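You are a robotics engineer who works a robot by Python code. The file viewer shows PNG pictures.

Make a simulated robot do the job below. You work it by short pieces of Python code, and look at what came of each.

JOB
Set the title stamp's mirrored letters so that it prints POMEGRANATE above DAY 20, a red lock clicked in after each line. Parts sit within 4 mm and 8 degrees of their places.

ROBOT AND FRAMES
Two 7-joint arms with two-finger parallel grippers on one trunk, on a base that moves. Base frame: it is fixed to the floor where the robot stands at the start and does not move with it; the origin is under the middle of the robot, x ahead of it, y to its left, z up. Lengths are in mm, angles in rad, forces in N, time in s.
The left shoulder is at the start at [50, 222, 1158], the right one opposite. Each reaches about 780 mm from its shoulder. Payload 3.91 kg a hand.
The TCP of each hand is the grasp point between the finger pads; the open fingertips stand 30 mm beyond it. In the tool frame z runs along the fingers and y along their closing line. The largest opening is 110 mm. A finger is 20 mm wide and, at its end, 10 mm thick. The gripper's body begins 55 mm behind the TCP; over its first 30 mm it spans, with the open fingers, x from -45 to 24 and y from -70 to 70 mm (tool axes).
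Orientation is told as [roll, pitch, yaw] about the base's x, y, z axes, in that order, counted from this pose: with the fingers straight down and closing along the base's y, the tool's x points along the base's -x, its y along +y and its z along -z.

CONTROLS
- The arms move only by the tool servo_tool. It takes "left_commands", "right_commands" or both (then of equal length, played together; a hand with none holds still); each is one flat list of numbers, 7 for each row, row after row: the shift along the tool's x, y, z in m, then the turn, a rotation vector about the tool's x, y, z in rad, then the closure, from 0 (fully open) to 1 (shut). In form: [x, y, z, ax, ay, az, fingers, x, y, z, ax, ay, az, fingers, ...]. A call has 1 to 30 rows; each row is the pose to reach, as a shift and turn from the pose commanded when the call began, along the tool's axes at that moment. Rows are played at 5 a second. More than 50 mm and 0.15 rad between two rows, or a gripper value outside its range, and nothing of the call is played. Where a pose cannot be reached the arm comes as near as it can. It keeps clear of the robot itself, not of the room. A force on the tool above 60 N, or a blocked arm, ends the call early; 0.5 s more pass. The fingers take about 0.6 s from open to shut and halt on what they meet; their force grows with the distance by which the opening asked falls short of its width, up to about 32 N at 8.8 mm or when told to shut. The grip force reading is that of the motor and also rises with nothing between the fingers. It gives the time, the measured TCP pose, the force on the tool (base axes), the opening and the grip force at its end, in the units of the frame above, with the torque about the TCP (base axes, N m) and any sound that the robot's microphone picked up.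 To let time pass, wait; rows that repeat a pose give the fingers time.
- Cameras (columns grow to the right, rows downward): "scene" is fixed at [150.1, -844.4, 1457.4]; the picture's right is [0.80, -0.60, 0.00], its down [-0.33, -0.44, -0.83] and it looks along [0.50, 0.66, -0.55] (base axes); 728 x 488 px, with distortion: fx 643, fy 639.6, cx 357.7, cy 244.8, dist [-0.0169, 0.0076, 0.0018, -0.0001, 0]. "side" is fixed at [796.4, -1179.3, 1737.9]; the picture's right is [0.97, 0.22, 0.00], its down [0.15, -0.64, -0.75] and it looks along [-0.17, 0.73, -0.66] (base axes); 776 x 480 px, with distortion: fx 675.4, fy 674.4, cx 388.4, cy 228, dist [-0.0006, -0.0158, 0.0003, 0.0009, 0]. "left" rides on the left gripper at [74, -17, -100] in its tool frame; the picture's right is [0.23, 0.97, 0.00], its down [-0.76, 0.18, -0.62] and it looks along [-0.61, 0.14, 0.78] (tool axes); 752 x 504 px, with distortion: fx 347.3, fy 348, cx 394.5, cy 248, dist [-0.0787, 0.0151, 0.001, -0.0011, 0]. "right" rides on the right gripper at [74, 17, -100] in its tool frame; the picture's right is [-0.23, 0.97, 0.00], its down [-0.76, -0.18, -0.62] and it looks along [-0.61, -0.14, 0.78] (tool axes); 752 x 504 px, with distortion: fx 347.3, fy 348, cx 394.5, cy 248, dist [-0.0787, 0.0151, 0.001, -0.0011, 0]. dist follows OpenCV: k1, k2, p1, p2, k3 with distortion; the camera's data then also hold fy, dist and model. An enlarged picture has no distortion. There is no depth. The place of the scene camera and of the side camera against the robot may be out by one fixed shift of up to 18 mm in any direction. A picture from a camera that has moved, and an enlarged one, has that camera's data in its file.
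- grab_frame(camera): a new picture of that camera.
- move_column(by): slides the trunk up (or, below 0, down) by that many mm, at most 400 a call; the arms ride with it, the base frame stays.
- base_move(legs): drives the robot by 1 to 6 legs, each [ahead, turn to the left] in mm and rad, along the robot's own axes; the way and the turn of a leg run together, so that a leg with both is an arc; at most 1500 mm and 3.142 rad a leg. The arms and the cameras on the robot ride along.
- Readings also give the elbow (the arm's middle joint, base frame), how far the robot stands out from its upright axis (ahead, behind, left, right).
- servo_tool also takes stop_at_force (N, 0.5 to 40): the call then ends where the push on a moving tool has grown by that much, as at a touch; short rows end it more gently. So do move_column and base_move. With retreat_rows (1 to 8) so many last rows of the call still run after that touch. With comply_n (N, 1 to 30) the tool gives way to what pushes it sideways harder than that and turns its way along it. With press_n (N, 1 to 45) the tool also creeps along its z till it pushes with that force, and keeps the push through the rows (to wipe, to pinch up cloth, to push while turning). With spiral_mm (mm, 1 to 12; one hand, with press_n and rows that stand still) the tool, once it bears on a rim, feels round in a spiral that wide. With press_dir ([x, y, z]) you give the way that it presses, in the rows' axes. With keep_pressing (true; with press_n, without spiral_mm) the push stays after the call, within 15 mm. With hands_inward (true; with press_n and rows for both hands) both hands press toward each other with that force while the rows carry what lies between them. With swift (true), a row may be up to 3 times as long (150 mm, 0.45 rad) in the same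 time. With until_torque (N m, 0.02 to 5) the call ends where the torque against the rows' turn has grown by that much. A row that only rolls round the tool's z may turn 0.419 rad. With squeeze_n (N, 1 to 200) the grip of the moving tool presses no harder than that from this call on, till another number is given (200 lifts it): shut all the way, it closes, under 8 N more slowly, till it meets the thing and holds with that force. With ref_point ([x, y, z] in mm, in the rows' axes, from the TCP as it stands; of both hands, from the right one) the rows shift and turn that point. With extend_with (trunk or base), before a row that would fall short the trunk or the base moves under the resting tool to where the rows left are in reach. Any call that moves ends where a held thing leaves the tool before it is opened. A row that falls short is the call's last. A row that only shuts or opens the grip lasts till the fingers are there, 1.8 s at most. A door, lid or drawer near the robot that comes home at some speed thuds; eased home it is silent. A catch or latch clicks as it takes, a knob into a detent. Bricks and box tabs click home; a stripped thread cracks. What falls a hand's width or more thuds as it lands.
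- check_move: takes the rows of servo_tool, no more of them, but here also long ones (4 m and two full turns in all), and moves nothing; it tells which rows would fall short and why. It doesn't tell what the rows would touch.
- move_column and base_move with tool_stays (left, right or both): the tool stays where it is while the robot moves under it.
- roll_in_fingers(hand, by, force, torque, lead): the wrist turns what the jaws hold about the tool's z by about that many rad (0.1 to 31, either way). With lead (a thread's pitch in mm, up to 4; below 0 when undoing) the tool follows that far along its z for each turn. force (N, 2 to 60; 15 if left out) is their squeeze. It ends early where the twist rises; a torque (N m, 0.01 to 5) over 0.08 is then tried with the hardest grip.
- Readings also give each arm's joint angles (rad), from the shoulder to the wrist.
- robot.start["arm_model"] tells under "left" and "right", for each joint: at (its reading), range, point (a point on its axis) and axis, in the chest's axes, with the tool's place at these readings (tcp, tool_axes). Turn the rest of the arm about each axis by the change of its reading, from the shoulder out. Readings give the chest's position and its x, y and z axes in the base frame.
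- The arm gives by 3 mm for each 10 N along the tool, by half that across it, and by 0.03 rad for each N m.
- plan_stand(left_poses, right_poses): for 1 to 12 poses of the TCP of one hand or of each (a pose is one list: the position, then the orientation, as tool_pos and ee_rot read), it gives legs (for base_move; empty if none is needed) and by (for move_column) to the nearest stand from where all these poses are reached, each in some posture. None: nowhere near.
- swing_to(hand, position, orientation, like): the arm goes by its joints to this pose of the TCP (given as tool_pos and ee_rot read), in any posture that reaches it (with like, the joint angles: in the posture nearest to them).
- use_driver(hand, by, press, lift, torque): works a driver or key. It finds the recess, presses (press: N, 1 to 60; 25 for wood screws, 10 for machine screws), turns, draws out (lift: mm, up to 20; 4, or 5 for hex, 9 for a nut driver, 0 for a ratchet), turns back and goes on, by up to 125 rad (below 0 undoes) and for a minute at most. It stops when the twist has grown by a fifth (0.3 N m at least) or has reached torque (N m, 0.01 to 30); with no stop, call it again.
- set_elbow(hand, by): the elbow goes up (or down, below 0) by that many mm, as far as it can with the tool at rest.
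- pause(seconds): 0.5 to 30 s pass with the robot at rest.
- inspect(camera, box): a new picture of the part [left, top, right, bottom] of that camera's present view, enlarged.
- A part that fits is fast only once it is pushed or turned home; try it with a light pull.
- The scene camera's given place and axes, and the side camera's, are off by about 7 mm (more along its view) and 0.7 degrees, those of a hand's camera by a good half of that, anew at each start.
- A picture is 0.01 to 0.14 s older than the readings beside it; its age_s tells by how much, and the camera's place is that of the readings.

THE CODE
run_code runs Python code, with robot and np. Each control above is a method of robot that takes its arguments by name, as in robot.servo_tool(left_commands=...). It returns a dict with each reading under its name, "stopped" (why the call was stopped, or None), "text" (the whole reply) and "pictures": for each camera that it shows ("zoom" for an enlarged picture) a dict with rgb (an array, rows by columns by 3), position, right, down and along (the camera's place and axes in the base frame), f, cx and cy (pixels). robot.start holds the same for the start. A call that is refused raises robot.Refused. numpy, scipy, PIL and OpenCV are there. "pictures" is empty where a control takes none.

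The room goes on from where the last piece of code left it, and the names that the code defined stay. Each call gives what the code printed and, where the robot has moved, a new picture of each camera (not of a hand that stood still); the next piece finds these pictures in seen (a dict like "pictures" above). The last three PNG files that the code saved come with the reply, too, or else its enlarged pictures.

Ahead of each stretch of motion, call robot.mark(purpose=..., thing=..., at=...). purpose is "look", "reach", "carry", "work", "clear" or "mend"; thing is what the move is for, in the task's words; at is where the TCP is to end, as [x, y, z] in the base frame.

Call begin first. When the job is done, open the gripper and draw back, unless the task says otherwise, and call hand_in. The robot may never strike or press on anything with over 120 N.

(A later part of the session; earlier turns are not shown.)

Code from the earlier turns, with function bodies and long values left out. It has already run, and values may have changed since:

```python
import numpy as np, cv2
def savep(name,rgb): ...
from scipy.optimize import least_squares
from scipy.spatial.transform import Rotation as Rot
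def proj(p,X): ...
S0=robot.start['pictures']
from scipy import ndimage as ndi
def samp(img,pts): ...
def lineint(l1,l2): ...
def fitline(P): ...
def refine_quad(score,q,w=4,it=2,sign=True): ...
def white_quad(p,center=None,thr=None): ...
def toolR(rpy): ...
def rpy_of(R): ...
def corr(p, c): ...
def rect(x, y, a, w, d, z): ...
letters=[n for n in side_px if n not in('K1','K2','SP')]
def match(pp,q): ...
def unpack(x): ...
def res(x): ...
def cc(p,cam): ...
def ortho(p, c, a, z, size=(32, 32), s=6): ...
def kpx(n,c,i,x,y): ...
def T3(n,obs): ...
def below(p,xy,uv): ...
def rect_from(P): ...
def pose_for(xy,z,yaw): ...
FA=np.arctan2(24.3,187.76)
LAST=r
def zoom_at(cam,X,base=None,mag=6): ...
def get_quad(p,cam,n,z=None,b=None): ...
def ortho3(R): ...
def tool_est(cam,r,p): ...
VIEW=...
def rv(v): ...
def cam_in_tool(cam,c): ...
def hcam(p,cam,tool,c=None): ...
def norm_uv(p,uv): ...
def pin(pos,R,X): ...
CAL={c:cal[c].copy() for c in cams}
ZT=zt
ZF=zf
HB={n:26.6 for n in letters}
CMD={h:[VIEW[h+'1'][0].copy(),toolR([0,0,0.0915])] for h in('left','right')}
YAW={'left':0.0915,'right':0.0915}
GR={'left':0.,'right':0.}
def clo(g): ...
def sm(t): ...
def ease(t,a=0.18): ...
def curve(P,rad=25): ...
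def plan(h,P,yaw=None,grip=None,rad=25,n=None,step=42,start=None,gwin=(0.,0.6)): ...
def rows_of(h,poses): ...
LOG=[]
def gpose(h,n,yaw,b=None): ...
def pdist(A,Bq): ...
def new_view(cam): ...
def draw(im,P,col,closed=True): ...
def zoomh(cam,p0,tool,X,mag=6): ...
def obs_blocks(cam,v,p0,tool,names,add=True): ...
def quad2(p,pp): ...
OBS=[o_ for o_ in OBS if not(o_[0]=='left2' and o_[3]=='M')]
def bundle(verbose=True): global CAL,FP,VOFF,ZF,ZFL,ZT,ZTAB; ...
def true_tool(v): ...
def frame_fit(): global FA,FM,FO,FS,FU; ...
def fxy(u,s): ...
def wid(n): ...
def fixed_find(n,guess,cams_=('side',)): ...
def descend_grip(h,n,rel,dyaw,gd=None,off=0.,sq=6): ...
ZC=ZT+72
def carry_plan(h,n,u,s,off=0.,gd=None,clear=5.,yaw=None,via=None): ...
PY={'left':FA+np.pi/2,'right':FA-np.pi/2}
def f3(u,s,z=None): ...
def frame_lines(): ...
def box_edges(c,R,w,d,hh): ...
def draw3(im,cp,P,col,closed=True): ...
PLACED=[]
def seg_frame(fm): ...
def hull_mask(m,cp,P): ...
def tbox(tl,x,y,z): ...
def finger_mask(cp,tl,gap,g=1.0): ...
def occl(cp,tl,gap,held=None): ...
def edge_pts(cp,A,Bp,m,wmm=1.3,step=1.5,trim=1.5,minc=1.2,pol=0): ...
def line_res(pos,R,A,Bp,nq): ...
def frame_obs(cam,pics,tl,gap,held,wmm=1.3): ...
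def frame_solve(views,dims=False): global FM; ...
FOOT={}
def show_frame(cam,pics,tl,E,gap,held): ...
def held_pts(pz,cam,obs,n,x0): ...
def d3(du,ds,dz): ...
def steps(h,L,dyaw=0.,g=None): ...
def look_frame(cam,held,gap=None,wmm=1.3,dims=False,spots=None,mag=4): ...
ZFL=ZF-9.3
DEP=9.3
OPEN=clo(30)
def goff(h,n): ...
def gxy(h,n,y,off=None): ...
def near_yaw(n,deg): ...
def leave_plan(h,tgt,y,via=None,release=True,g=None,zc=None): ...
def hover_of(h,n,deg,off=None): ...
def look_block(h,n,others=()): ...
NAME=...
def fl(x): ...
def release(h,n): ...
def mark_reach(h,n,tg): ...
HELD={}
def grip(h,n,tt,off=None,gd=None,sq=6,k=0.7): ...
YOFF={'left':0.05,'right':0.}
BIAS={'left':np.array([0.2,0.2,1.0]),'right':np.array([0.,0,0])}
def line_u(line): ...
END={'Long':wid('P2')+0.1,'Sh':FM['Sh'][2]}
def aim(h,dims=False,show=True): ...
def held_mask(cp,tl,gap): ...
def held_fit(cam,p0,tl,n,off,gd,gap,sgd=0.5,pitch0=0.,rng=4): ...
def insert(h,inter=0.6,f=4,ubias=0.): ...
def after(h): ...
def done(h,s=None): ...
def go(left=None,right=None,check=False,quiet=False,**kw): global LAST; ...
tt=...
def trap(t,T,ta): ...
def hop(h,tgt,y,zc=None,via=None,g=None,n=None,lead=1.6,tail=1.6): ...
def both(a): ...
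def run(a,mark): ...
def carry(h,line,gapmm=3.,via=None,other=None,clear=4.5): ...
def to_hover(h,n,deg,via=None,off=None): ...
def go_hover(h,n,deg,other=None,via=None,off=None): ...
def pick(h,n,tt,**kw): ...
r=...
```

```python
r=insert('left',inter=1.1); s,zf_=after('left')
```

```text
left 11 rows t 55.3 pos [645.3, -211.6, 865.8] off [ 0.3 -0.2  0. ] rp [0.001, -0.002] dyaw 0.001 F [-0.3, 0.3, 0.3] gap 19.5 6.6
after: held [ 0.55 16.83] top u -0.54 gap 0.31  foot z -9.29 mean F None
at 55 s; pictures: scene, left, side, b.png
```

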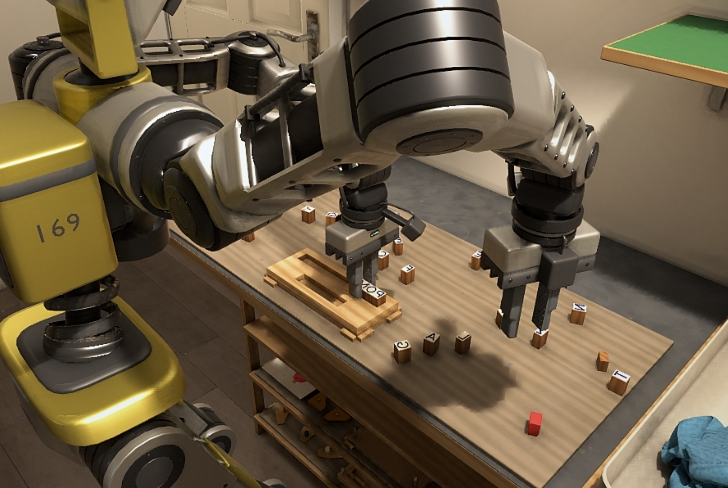

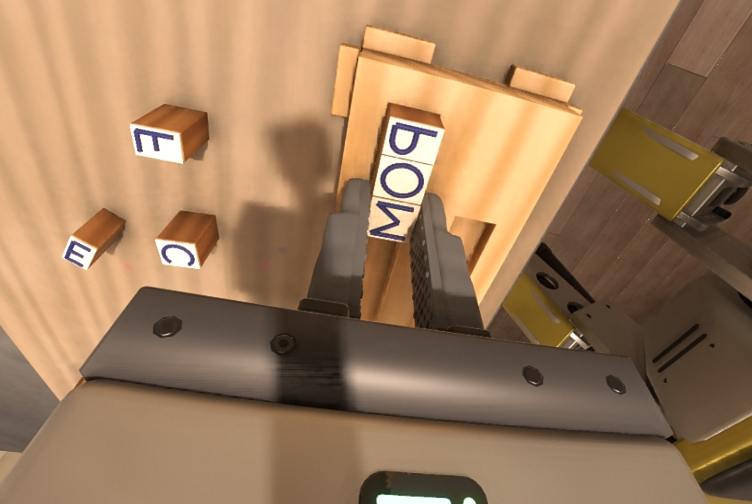

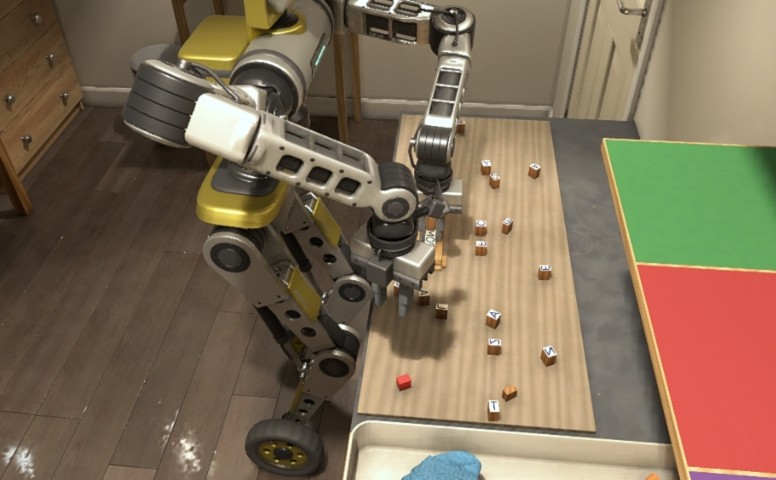

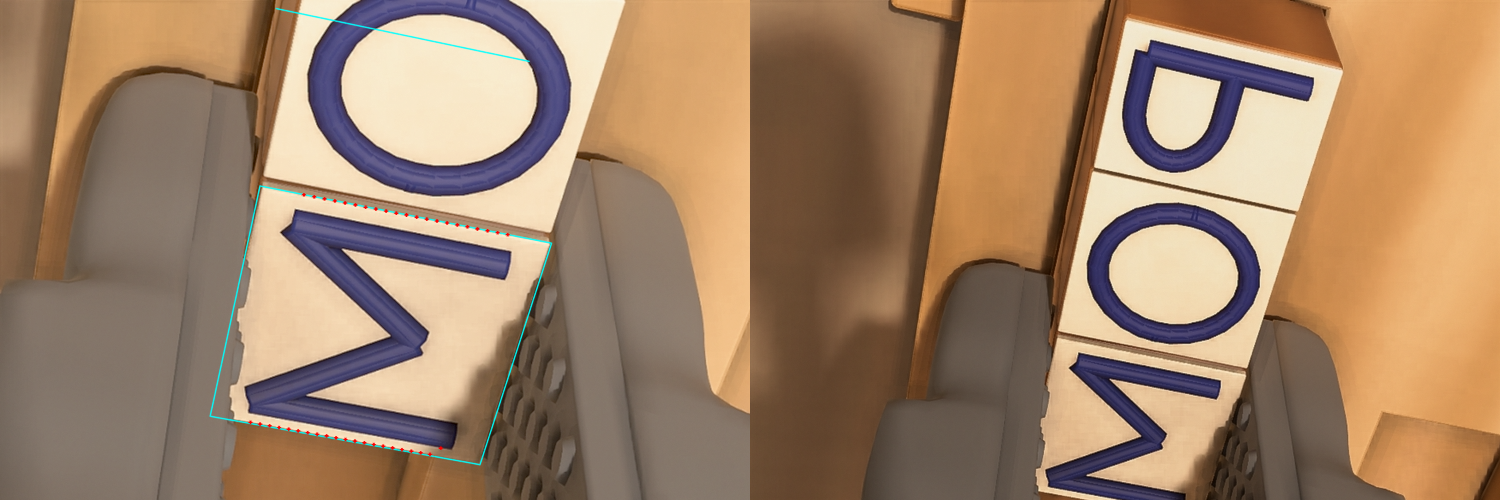

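```python
done('left')
r=go_hover('left','E1',156)
if r: tt=look_block('left','E1',[]); print(r['left_joint angles'])
def line_check(line='Long',cam='scene'):
    u=line_u(line); s0=FM[line][2]; c=f3(u,(s0+END[line])/2,ZF+15)
    p=zoom_at(cam,c,base=S0[cam],mag=6 if END[line]-s0<150 else 5); cp=cc(p,cam); im=p['rgb'].copy()
    for n,uu,s in PLACED:
        draw(im,proj(cp,rect(*fxy(uu,s),FA,wid(n)-.3,19.7,ZFL+HB[n])),(0,255,0))
    return p,im
p,im=line_check(); savep('s.png',cv2.resize(im,None,fx=2,fy=2,interpolation=cv2.INTER_CUBIC))
```

```text
left 11 rows t 58.5 pos [784.8, -127.6, 895.8] off [-0.1 -1.3  1.2] rp [0.002, -0.007] dyaw -0.004 F [-0.4, -0.1, -0.1] gap 29.6 0.0
E1 in tool [ 0.96  3.44 59.47] actual-cmd [3.86 1.42 0.89] voff [ 3.98  2.29 -0.11] ZT 836.01
[1.552, 0.024, -1.805, 1.176, -1.492, 1.349, 0.628]
at 58 s; pictures: scene, left, side, a.png, s.png
```

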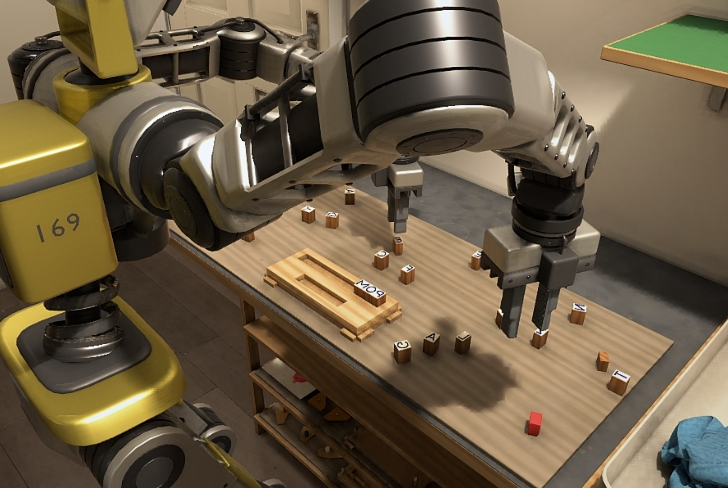

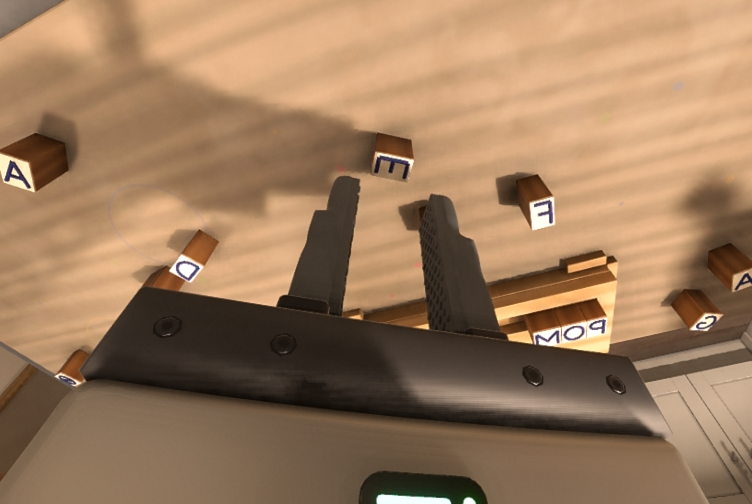

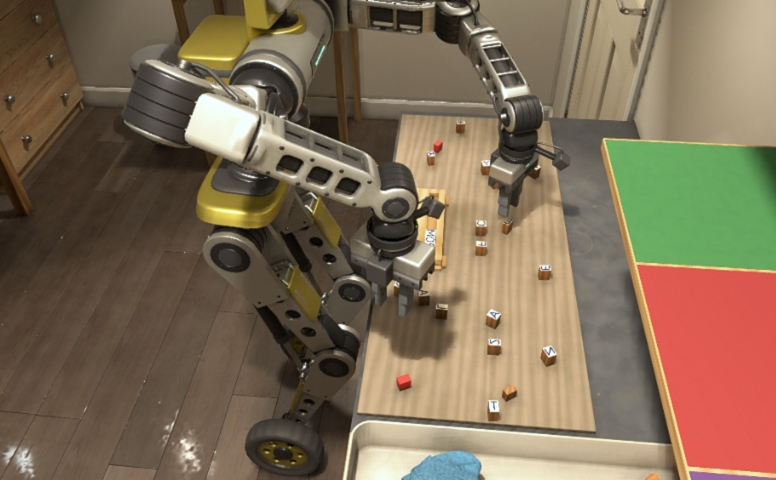

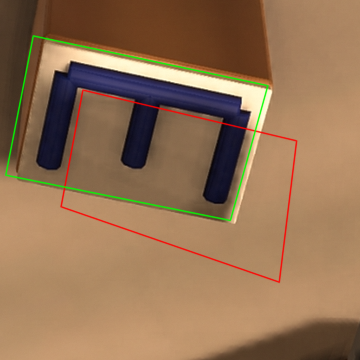

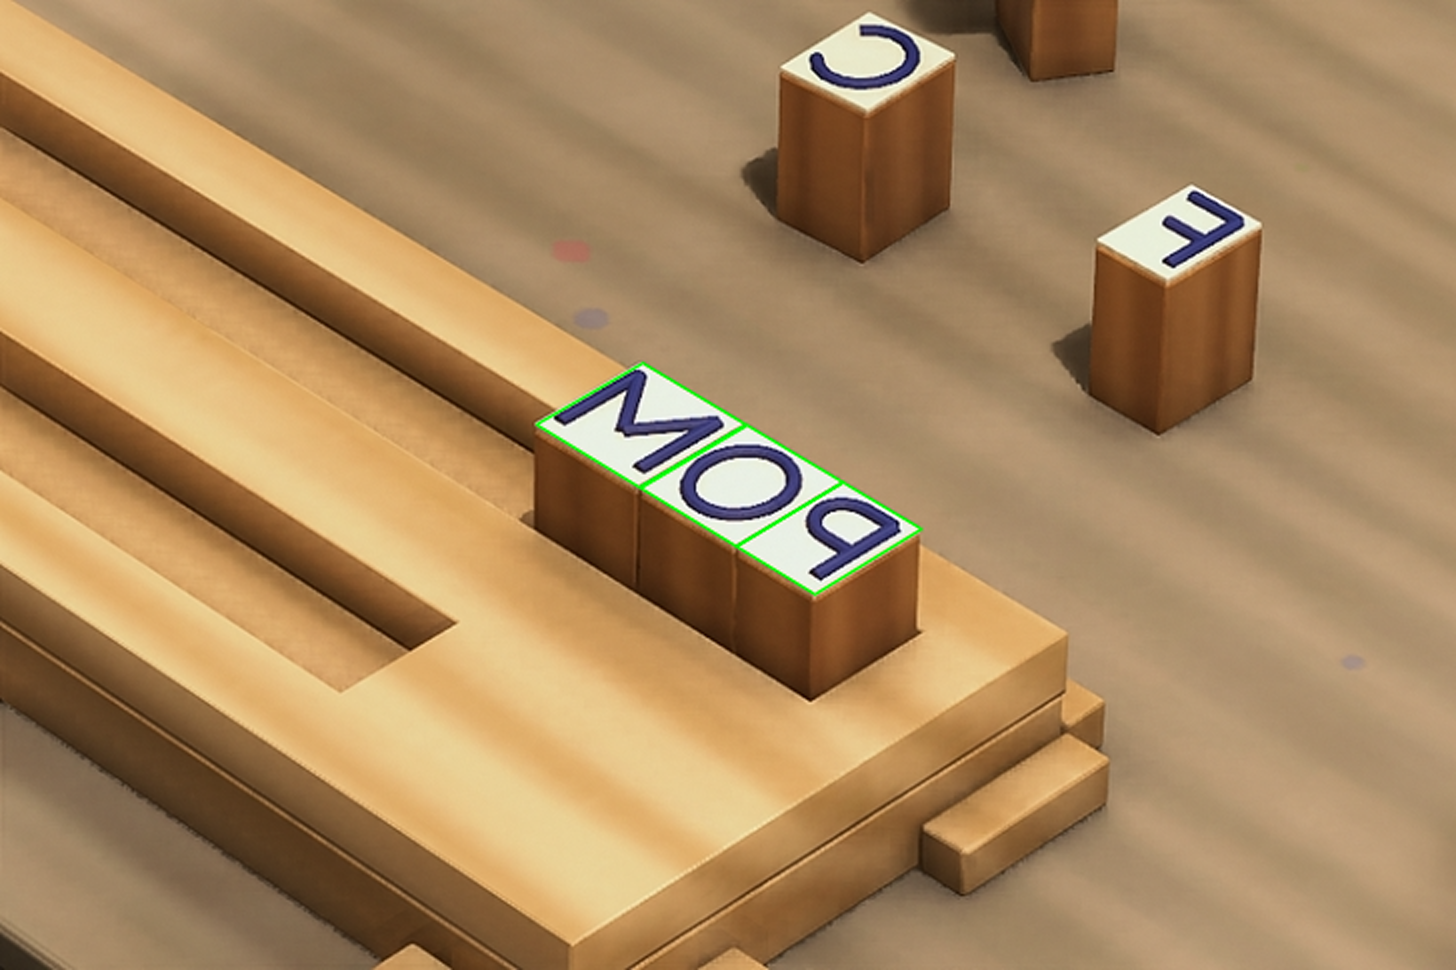

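```python
bad=OBS.pop(); del VIEW[bad[0]]; bundle(False); bundle(False); frame_fit(); print(ZT,ZF,FO,CAL['left'])
def quad2(p,pp,S=30,red=False):
    im=p['rgb'].astype(np.float32)
    navy=ndi.binary_dilation(im[...,2]>im[...,0]+3,iterations=4)
    idx=ndi.distance_transform_edt(navy,return_distances=False,return_indices=True); im=im[idx[0],idx[1]]
    sc=np.log(im[...,2]+20)*100+1.5*(np.log(im[...,2]+20)-np.log(im[...,0]+20))*100
    if red: sc=np.log(im[...,0]+20)*100+(np.log(im[...,0]+20)-np.log(im[...,1]+20))*40
    sc=ndi.gaussian_filter(sc,0.8); c=pp.mean(0); ds=np.arange(-S-5,S+5.1,1.); prof=[];N=[]
    for i in range(4):
        a,b_=pp[i],pp[(i+1)%4]; d=(b_-a)/np.linalg.norm(b_-a); nn=np.array([d[1],-d[0]]); nn*=np.sign(nn@(a-c))
        P=a+np.linspace(.2,.8,25)[:,None,None]*(b_-a)+ds[None,:,None]*nn
        g=(samp(sc,P-2*nn)-samp(sc,P+2*nn)); prof.append(np.sqrt(np.maximum(0,ndi.maximum_filter1d(np.median(g,0),4)))); N.append(nn)
    X,Y=np.meshgrid(np.arange(-S,S+1),np.arange(-S,S+1)); D=np.stack([X,Y],-1)
    tot=sum(np.interp(D@N[i],ds,prof[i]) for i in range(4)); j=np.unravel_index(ndi.gaussian_filter(tot,1).argmax(),tot.shape); q0=pp+D[j]
    q=refine_quad(sc,q0,w=5,it=2); e=q-q0
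    if np.abs(e-e.mean(0)).max()>5: print('quad doubtful',e.round(1).tolist()); q=q0.astype(float)
    return q
tt=look_block('left','E1',['F'])
```

```text
835.603430245017 832.3206452751713 [ 651.27 -252.21] [ 0.89 -3.1  -5.36  0.   -0.   -0.  ]
E1 in tool [ 4.21 -0.57 59.72] actual-cmd [ 0.18 -0.37  0.84] voff [ 0.31  0.51 -0.17] ZT 835.69
at 58 s; pictures: a.png
```

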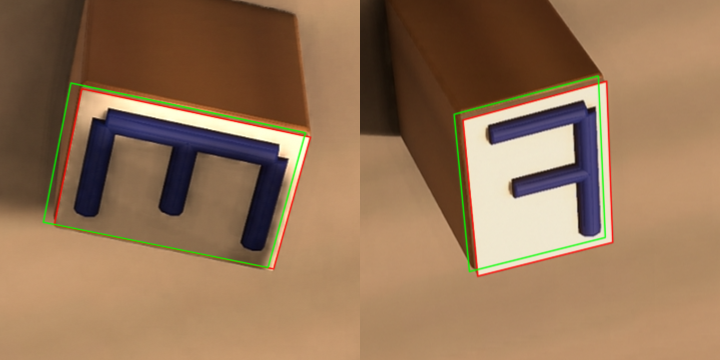

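```python
if pick('left','E1',tt,off=3.6):
    r=carry('left','Long')
    if r: A,p0,t2=aim('left',dims=True)
```

```text
left 6 rows t 61.2 pos [783.2, -126.6, 853.2] off [-2.2 -0.5  2.3] rp [0.001, -0.005] dyaw 0.002 F [0.8, 0.1, 1.0] gap 19.7 6.6
held: planned 3.60 17.48 seen [ 4.3  16.96] [ 0.66 -0.35]
left 13 rows t 64.2 pos [643.2, -188.3, 881.8] off [ 0.6 -0.6  2.1] rp [-0.004, 0.002] dyaw -0.002 F [-0.5, 0.0, 0.2] gap 19.7 7.3
E1 held [ 4.14 17.11] [-0.02  0.09] | u -0.01 gap 4.13 z 6.09 dyaw 0.06 | voff [-0.2   1.08 -0.13] [ 0.48 -0.17  2.27] act-cmd [-0.07  1.15  2.48] {'T1': 30, 'Sh1': 36, 'Sh2': 16, 'T0': 47, 'Long0': 15, 'Sh0': 30}
at 64 s; pictures: scene, left, side, g.png, a.png
```

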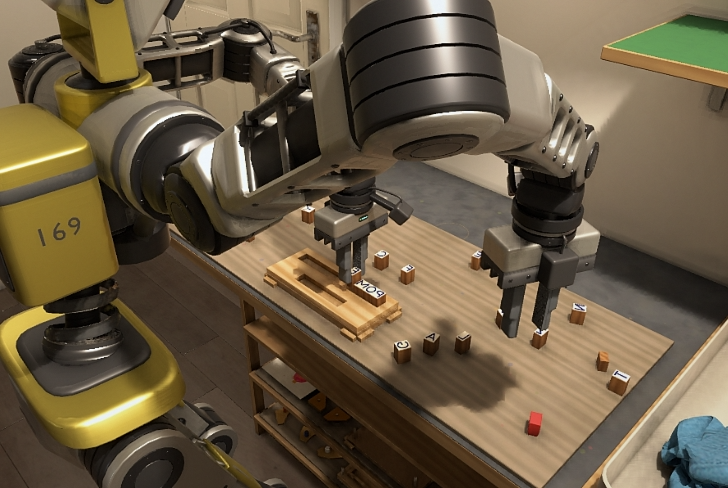

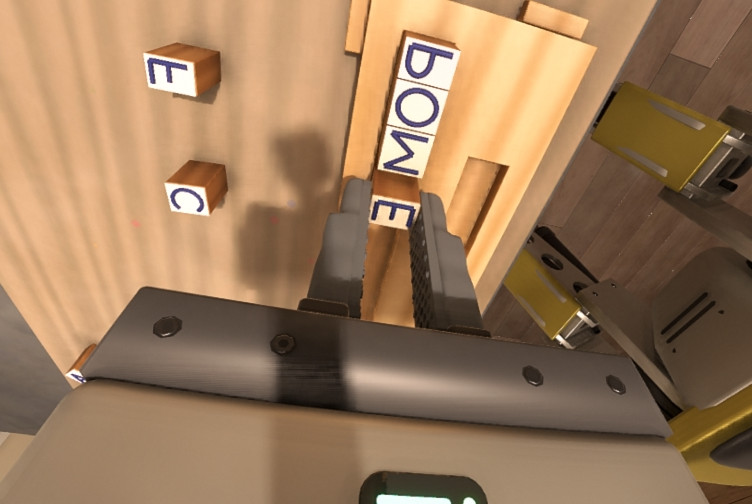

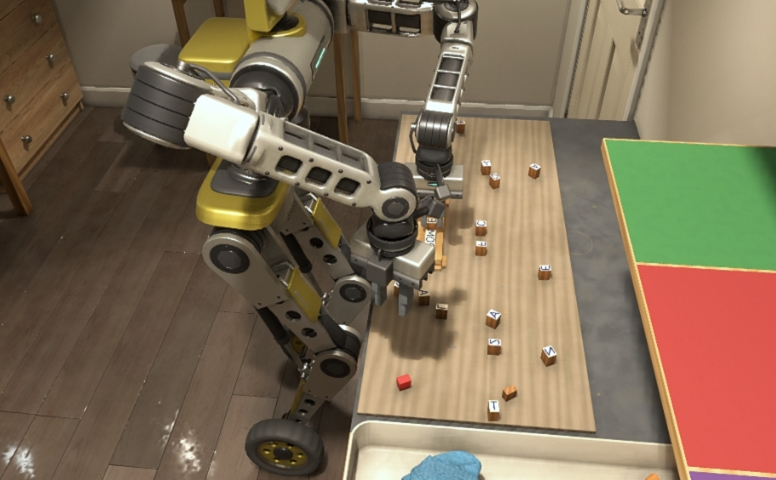

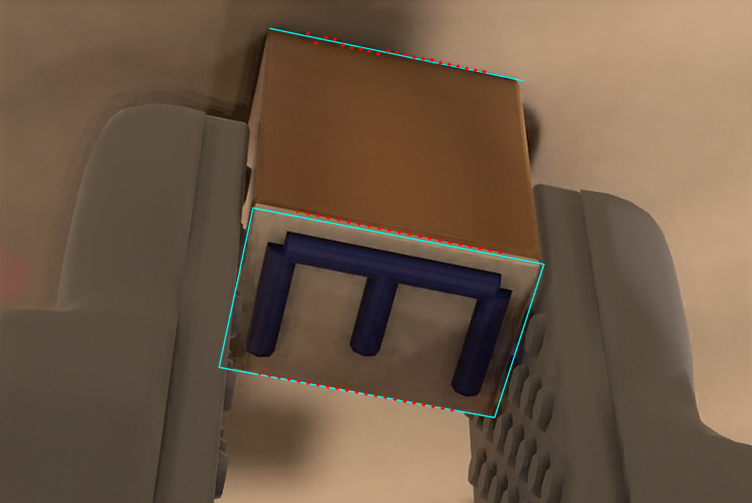

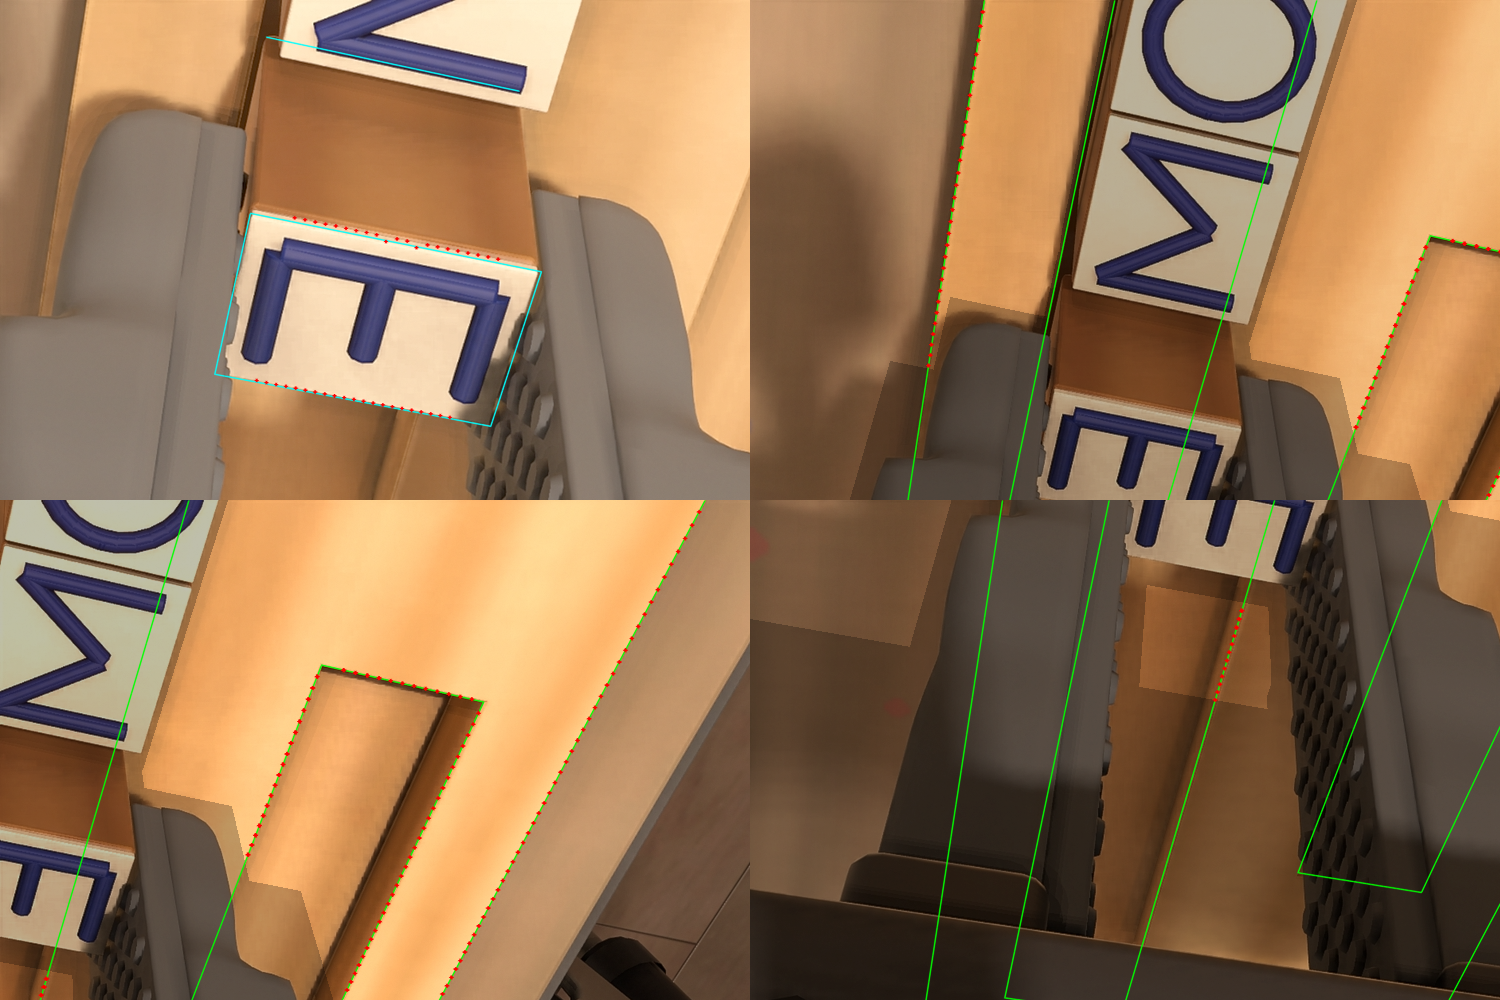

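```python
def insert(h,inter=1.3,f=4,ubias=0.):
    H=HELD[h]; A=H['aim']; du=-A['u']+ubias; z0=A['z']; g=A['gap']; dy=-A['dyaw']*0.7
    s1=-(g-2.0); zb=-z0-DEP+0.8
    L=[(du,s1*.6,-z0+2.4),(du,s1,-z0+1.0),(du,s1,-z0-0.3),(du,s1,-z0-1.7),(du,s1,-z0-4.5),(du,s1,zb+.8),(du,-g+0.6,zb),(du,-g-inter*.45,zb),(du,-g-inter,zb-.3),(du,-g-inter,zb-.3),(du,-g-inter,zb-.3)]
    return go(**{h:steps(h,L,dy)},stop_at_force=f)
r=insert('left',inter=1.4,ubias=0.2); s,zf_=after('left')
```

```text
left 11 rows t 66.7 pos [643.2, -191.5, 866.3] off [0. 0. 0.] rp [-0.003, 0.0] dyaw 0.000 F [-0.5, 0.5, -0.6] gap 19.7 6.4
STOP stopped in row 10 (left hand): the force on the tool changed by as much as was asked; the commanded pose now lies on the row's line, as far along as the tool got ["stopped in row 10 (left hand): the force on the tool changed by as much as was asked; the commanded pose now lies on the row's line, as far along as the tool got"]
after: held [ 4.18 17.  ] top u -0.61 gap 0.13  foot z -9.36 mean F None
at 67 s; pictures: scene, left, side, b.png
```

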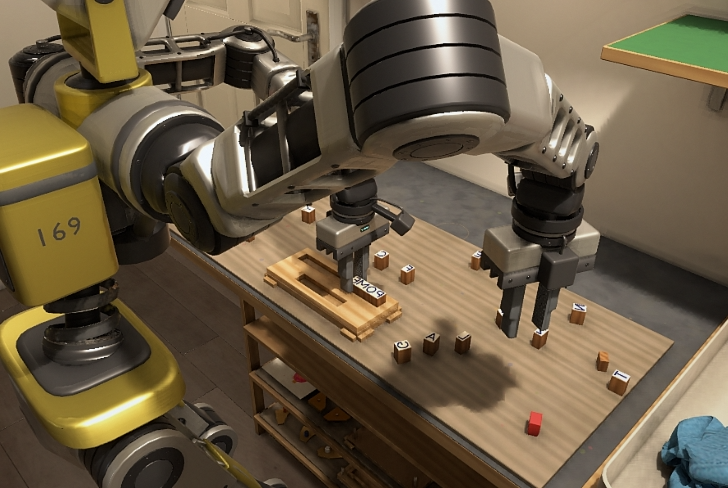

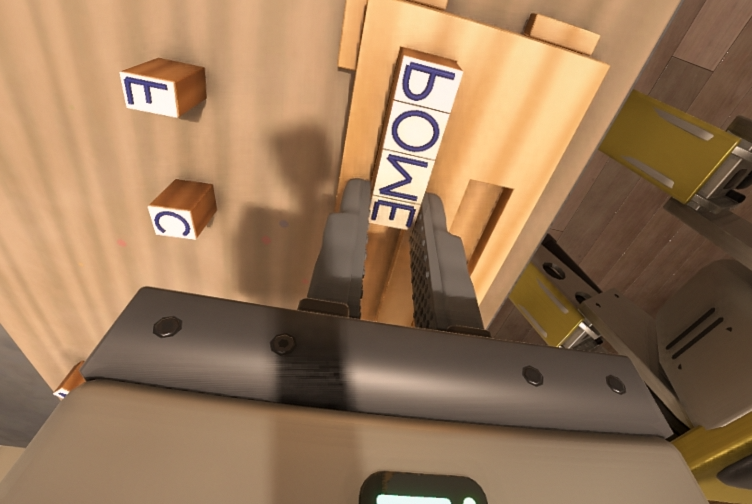

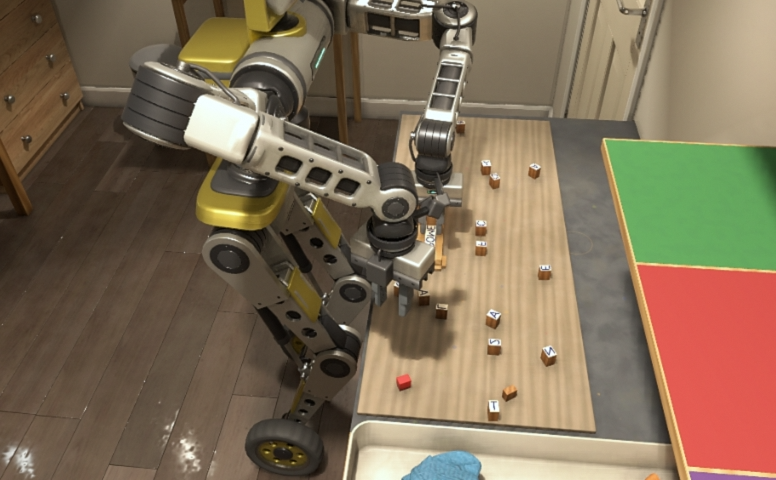

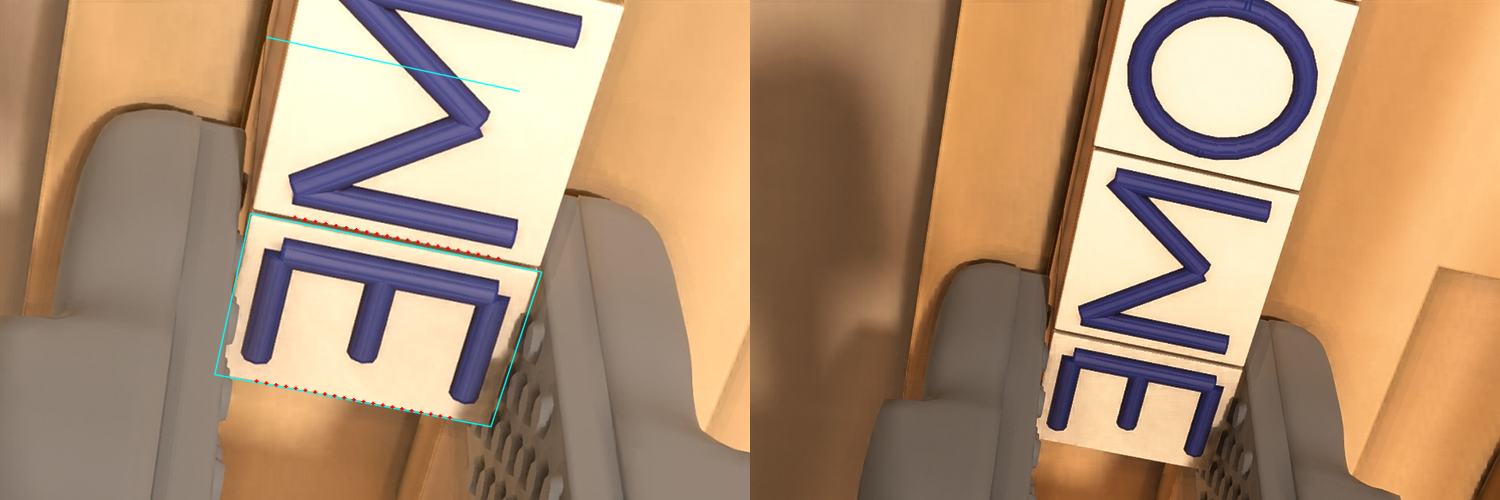

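```python
BIAS['left']=np.array([0.,0.3,0.3])
done('left')
tgG,yG=hover_of('right','G',-107.6)
r=go_hover('right','G',-107.6,other={'left':to_hover('left','R',199.6)})
if r: tt=look_block('right','G',['A2']); print(r['right_joint angles'],r['right_elbow'],r['left_joint angles'])
```

```text
left 16 rows t 71.0 pos [592.3, 69.2, 895.4] off [-0.6 -1.6  0. ] rp [-0.001, 0.003] dyaw 0.000 F [0.2, -1.1, -0.3] gap 29.9 0.0
right 16 rows t 71.0 pos [613.6, -343.8, 897.5] off [-1.1 -0.4  1.8] rp [-0.002, 0.003] dyaw -0.002 F [-0.2, -0.3, 1.4] gap 30.0 0.1
G in tool [-1.91  0.96 61.47] actual-cmd [-1.03 -0.16  1.54] voff [ 0.39  0.12 -0.32] ZT 835.76
[-0.789, 2.353, 0.339, 2.398, -1.618, 0.784, 0.12] [556.9, -540.9, 1293.2] [1.67, 0.911, -1.963, 2.33, -1.747, 1.306, 1.686]
at 71 s; pictures: scene, right, left, side, a.png
```

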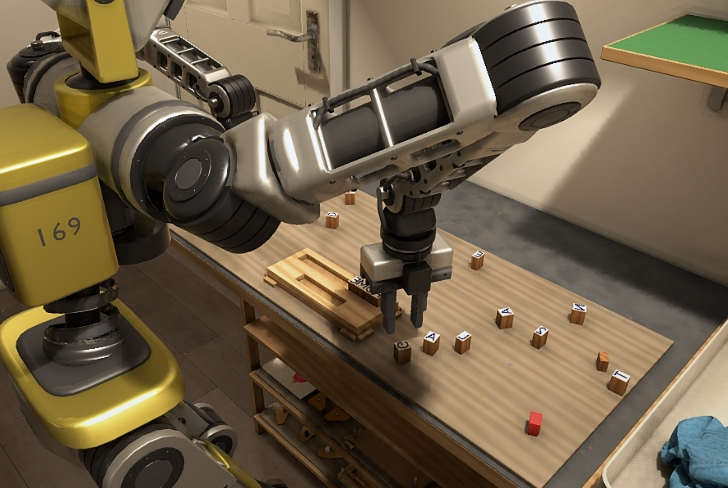

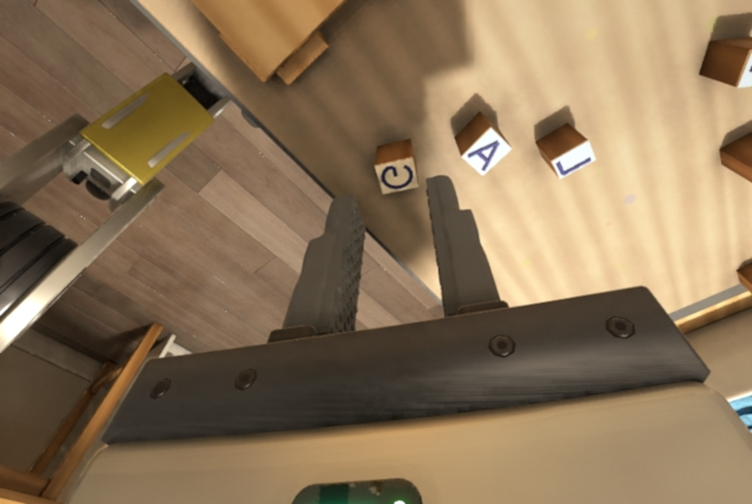

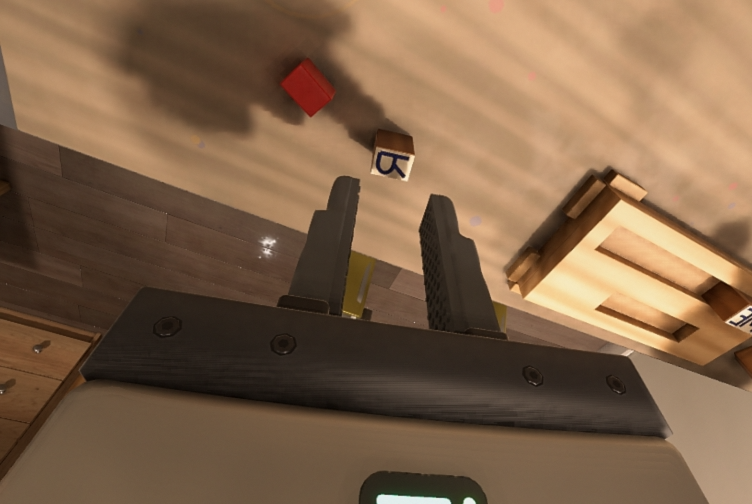

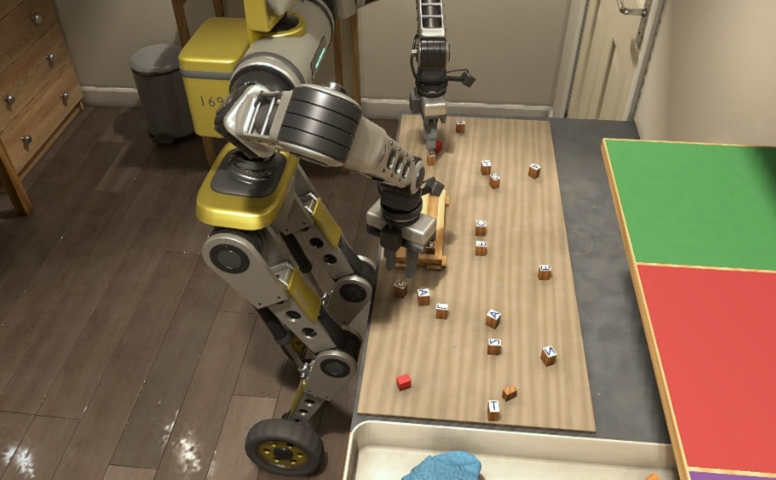

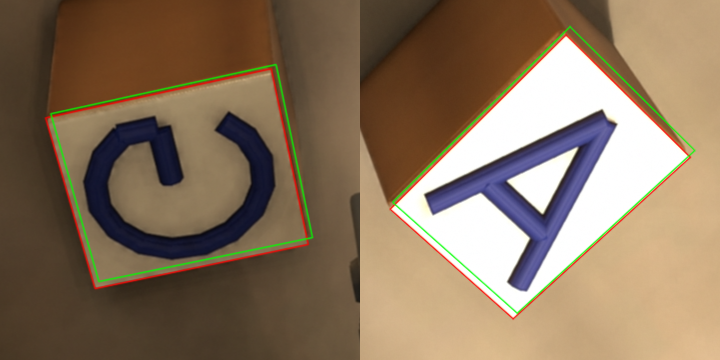

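```python
BIAS['right']=np.array([-0.5,-0.2,1.0])
if pick('right','G',tt):
    r=carry('right','Long')
    if r: A,p0,t2=aim('right',dims=True); print(FM)
```

```text
right 6 rows t 73.3 pos [614.9, -344.0, 850.9] off [-0.4 -0.6  0.7] rp [-0.002, 0.003] dyaw -0.003 F [0.7, -0.3, 1.1] gap 19.5 5.1
held: planned -2.10 15.05 seen [-1.99 15.42] [-1.33  0.05]
9 rows: right hand would fall short: row 6, 7, 8, 9 (row 6: joint 1, 2 at its end (1 is at the shoulder); short by 31.0 mm and 0.07 rad; another posture of the arm reaches the last pose; with extend_with the robot looks for a place from which the rows are in reach)
at 73 s; pictures: scene, right, side, g.png
```

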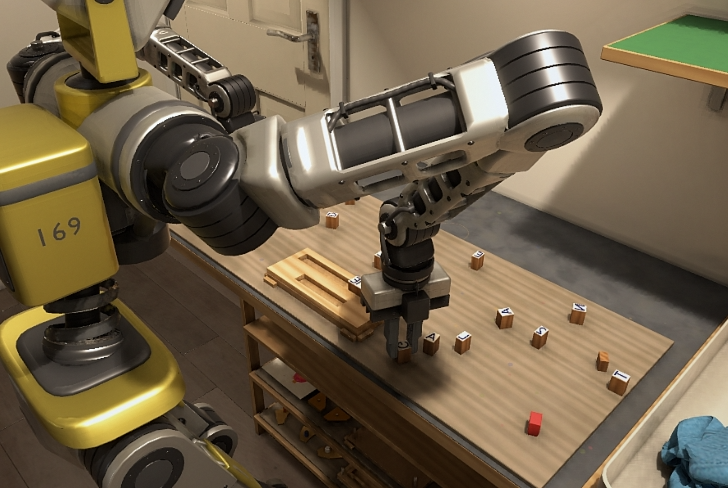

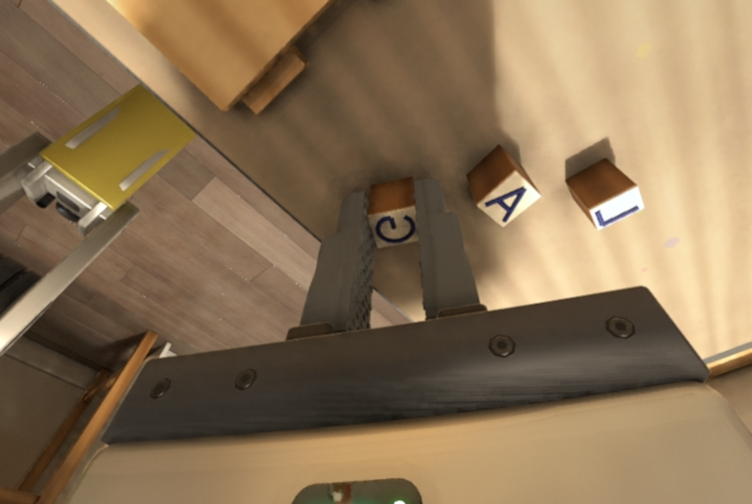

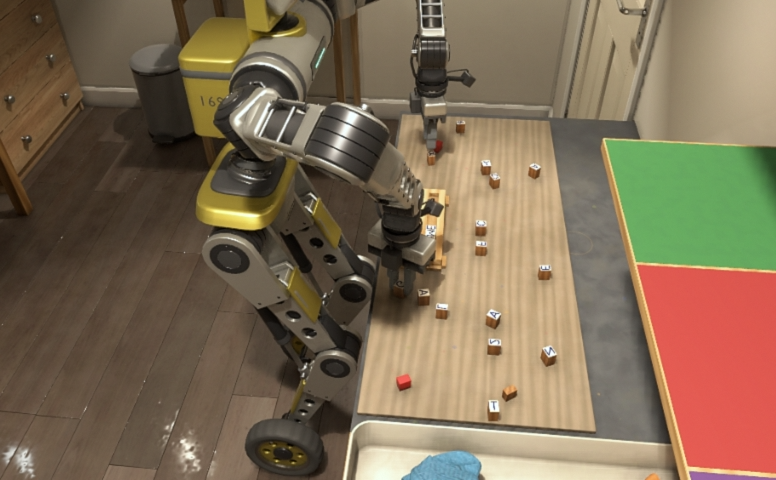

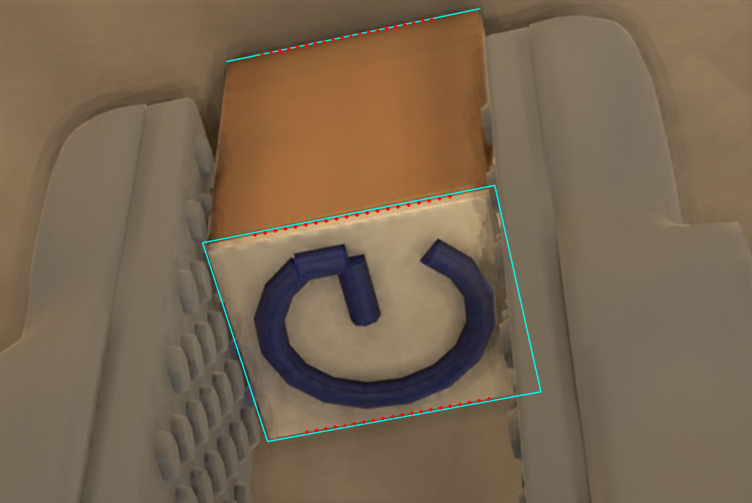

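```python
AM=robot.start['arm_model']
def fk_all(h,q,r=None):
    r=r or LAST; m=AM[h]; R=np.eye(3); t=np.zeros(3); P=[]
    for i in range(7):
        a=np.array(m['axis'][i],float); a/=np.linalg.norm(a); p=np.array(m['point'][i],float)
        P.append(R@p+t); Ri=rv(a*(q[i]-m['at'][i])); t=t+R@(p-Ri@p); R=R@Ri
    C=np.array(r['chest axes']).T; c=np.array(r['chest position'])
    return C@(R@np.array(m['tcp'])+t)+c, C@R@np.array(m['tool_axes']).T, np.array(P)@C.T+c
def ik(h,pos,yaw,q0,elz=None):
    lo,hi=np.array(AM[h]['range']).T; Rt=toolR([0,0,yaw])
    def fn(q):
        p,R,P=fk_all(h,q); return np.r_[p-pos,Rot.from_matrix(R@Rt.T).as_rotvec()*300,(q-q0)*0.05,[] if elz is None else [(P[3][2]-elz)*.3]]
    s=least_squares(fn,np.clip(q0,lo+.01,hi-.01),bounds=(lo,hi)); return s.x,np.linalg.norm(s.fun[:6])
qn=np.array(LAST['right_joint angles']); print(qn,fk_all('right',qn)[0],LAST['right_tool_pos'])
for zs in(940,980):
  qs,e=ik('right',np.r_[CMD['right'][0][:2],zs],YAW['right'],qn); print('start',qs,e)
  for elz in(1150,1200,1250):
    qe,e=ik('right',np.r_[fxy(0,78),zs],PY['right'],np.array([1.6,.2,-1.9,2.,-1.6,1.3,0]),elz); print(' end',qe,round(e,1),fk_all('right',qe)[2][3])
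    T=[fk_all('right',qs+(qe-qs)*t) for t in np.linspace(0,1,9)]
    print('   ',[(*np.round(p).astype(int).tolist(),int(np.degrees(np.arccos(-R[2,2])))) for p,R,_ in T])
```

```text
[-0.98  2.39  0.35  2.33 -1.81  0.72  0.26] [ 615.37 -344.15  851.27] [614.9, -344.0, 850.9]
start [-0.65  2.26  0.41  2.43 -1.45  0.94  0.01] 1.4124508201200822e-05
 end [ 1.56  0.55 -1.65  2.12 -1.62  1.5  -0.03] 0.0 [ 649.55 -462.7  1150.  ]
code45:21: RuntimeWarning: invalid value encountered in arccos
  print('   ',[(*np.round(p).astype(int).tolist(),int(np.degrees(np.arccos(-R[2,2])))) for p,R,_ in T])
Traceback (most recent call last):
  File "code45", line 21, in <module>
    print('   ',[(*np.round(p).astype(int).tolist(),int(np.degrees(np.arccos(-R[2,2])))) for p,R,_ in T])
                                                    ~~~^^^^^^^^^^^^^^^^^^^^^^^^^^^^^^^^
ValueError: cannot convert float NaN to integer
at 73 s; pictures: none, as the robot has not moved
```

```python
for zs in(930,980):
  qs,e=ik('right',np.r_[CMD['right'][0][:2],zs],YAW['right'],qn); print('start',qs,e)
  for elz in(1100,1150,1200,1250):
    qe,e=ik('right',np.r_[fxy(0,78),zs],PY['right'],np.array([1.6,.2,-1.9,2.,-1.6,1.3,0]),elz); print(' end',qe,round(e,1),fk_all('right',qe)[2][3])
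    T=[fk_all('right',qs+(qe-qs)*t) for t in np.linspace(0,1,9)]
    print('   ',[(*np.round(p).astype(int).tolist(),int(np.degrees(np.arccos(min(1,-R[2,2]))))) for p,R,_ in T])
```

```text
start [-0.68  2.28  0.39  2.42 -1.49  0.9   0.03] 1.3007237792355482e-05
 end [ 1.36  0.55 -1.48  2.12 -1.73  1.65 -0.05] 0.0 [ 644.26 -462.81 1100.  ]
    [(615, -343, 930, 0), (633, -398, 942, 3), (634, -424, 936, 6), (634, -414, 919, 11), (637, -374, 904, 17), (642, -316, 899, 21), (643, -255, 905, 20), (640, -205, 917, 13), (641, -175, 930, 0)]
 end [ 1.57  0.54 -1.69  2.12 -1.64  1.47 -0.03] 0.0 [ 649.91 -461.82 1150.  ]
    [(615, -343, 930, 0), (634, -398, 943, 4), (636, -419, 937, 8), (637, -402, 922, 15), (643, -354, 910, 22), (646, -290, 909, 27), (642, -230, 917, 25), (636, -188, 924, 16), (641, -175, 930, 0)]
 end [ 1.77  0.5  -1.9   2.12 -1.54  1.29 -0.03] 0.0 [ 649.84 -452.07 1200.  ]
    [(615, -343, 930, 0), (634, -397, 944, 5), (638, -412, 938, 11), (642, -386, 925, 20), (647, -329, 918, 29), (647, -259, 922, 33), (637, -200, 930, 30), (628, -169, 931, 18), (641, -175, 930, 0)]
 end [ 1.96  0.43 -2.1   2.12 -1.43  1.09 -0.04] 0.0 [ 643.41 -432.58 1250.  ]
    [(615, -343, 930, 0), (634, -394, 944, 6), (639, -402, 939, 15), (646, -365, 929, 27), (651, -297, 928, 36), (644, -222, 938, 40), (626, -166, 944, 35), (616, -148, 936, 21), (641, -175, 930, 0)]
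start [-0.54  2.19  0.48  2.43 -1.31  1.09 -0.07] 1.736139350559818e-05
 end [ 1.35  0.51 -1.28  2.13 -1.65  1.82 -0.03] 0.0 [ 647.46 -454.83 1100.  ]
    [(615, -343, 980, 0), (629, -387, 987, 3), (632, -407, 980, 8), (634, -397, 965, 14), (640, -363, 953, 19), (646, -312, 949, 22), (647, -258, 955, 20), (644, -210, 967, 13), (641, -175, 980, 0)]
 end [ 1.55  0.55 -1.49  2.13 -1.55  1.64 -0.03] 0.0 [ 649.55 -462.7  1150.  ]
    [(615, -343, 980, 0), (629, -386, 989, 4), (634, -401, 983, 10), (638, -387, 970, 18), (645, -347, 960, 24), (649, -292, 960, 27), (647, -238, 967, 24), (641, -197, 974, 15), (641, -175, 980, 0)]
 end [ 1.76  0.54 -1.7   2.13 -1.45  1.46 -0.04] 0.0 [ 645.99 -461.91 1200.  ]
    [(615, -343, 980, 0), (630, -384, 989, 5), (636, -395, 984, 13), (642, -373, 974, 22), (649, -326, 969, 29), (650, -268, 972, 32), (643, -215, 978, 28), (635, -181, 980, 17), (641, -175, 980, 0)]
 end [ 1.96  0.5  -1.91  2.13 -1.35  1.27 -0.07] 0.0 [ 636.58 -452.18 1250.  ]
    [(615, -343, 980, 0), (631, -382, 990, 7), (638, -387, 986, 17), (645, -356, 979, 27), (651, -301, 979, 35), (647, -238, 986, 37), (634, -187, 991, 32), (626, -163, 986, 19), (641, -175, 980, 0)]
at 73 s; pictures: none, as the robot has not moved
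```

```python
h='right'; H=HELD[h]; H['line']='Long'; n='G'; zs=945.
tg=np.r_[fxy(0,END['Long']+3+wid(n)/2)-toolR([0,0,PY[h]])[:2,0]*H['off'],ZF+4.5+HB[n]+H['gd']]
robot.mark(purpose='carry',thing=NAME[n],at=fl(tg-[0,0,4.5+DEP]))
r=go(right=plan(h,[np.r_[CMD[h][0][:2],zs]],n=4))
qe,e=ik(h,np.r_[tg[:2],zs],PY[h],np.array([1.6,.2,-1.9,2.,-1.6,1.3,0]),1160)
r=robot.swing_to(hand=h,position=[float(tg[0]),float(tg[1]),zs],orientation=[0.,0.,float(PY[h])],like=[float(a) for a in qe]); LAST=r
print(r['stopped'],r['clock'],r['right_tool_pos'],r['right_ee_rot'],r['right_joint angles'],r['right_finger_gap'],r['left_tool_pos'])
CMD[h]=[np.r_[tg[:2],zs],toolR([0,0,PY[h]])]; YAW[h]=PY[h]
if r['stopped'] is None and np.linalg.norm(np.array(r['right_tool_pos'])-CMD[h][0])<3 and r['right_finger_gap']>18.5:
    r=go(right=plan(h,[tg],n=3))
    A,p0,t2=aim('right',dims=True); print(FM)
```

```text
right 4 rows t 74.6 pos [615.2, -341.5, 946.0] off [-0.1  1.9  1. ] rp [-0.002, 0.005] dyaw -0.003 F [0.9, -0.3, -0.4] gap 19.5 5.0
Traceback (most recent call last):
  File "code47", line 7, in <module>
    r=robot.swing_to(hand=h,position=[float(tg[0]),float(tg[1]),zs],orientation=[0.,0.,float(PY[h])],like=[float(a) for a in qe]); LAST=r
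Refused: it found no way there; nothing moved
at 75 s; pictures: scene, right, side
```

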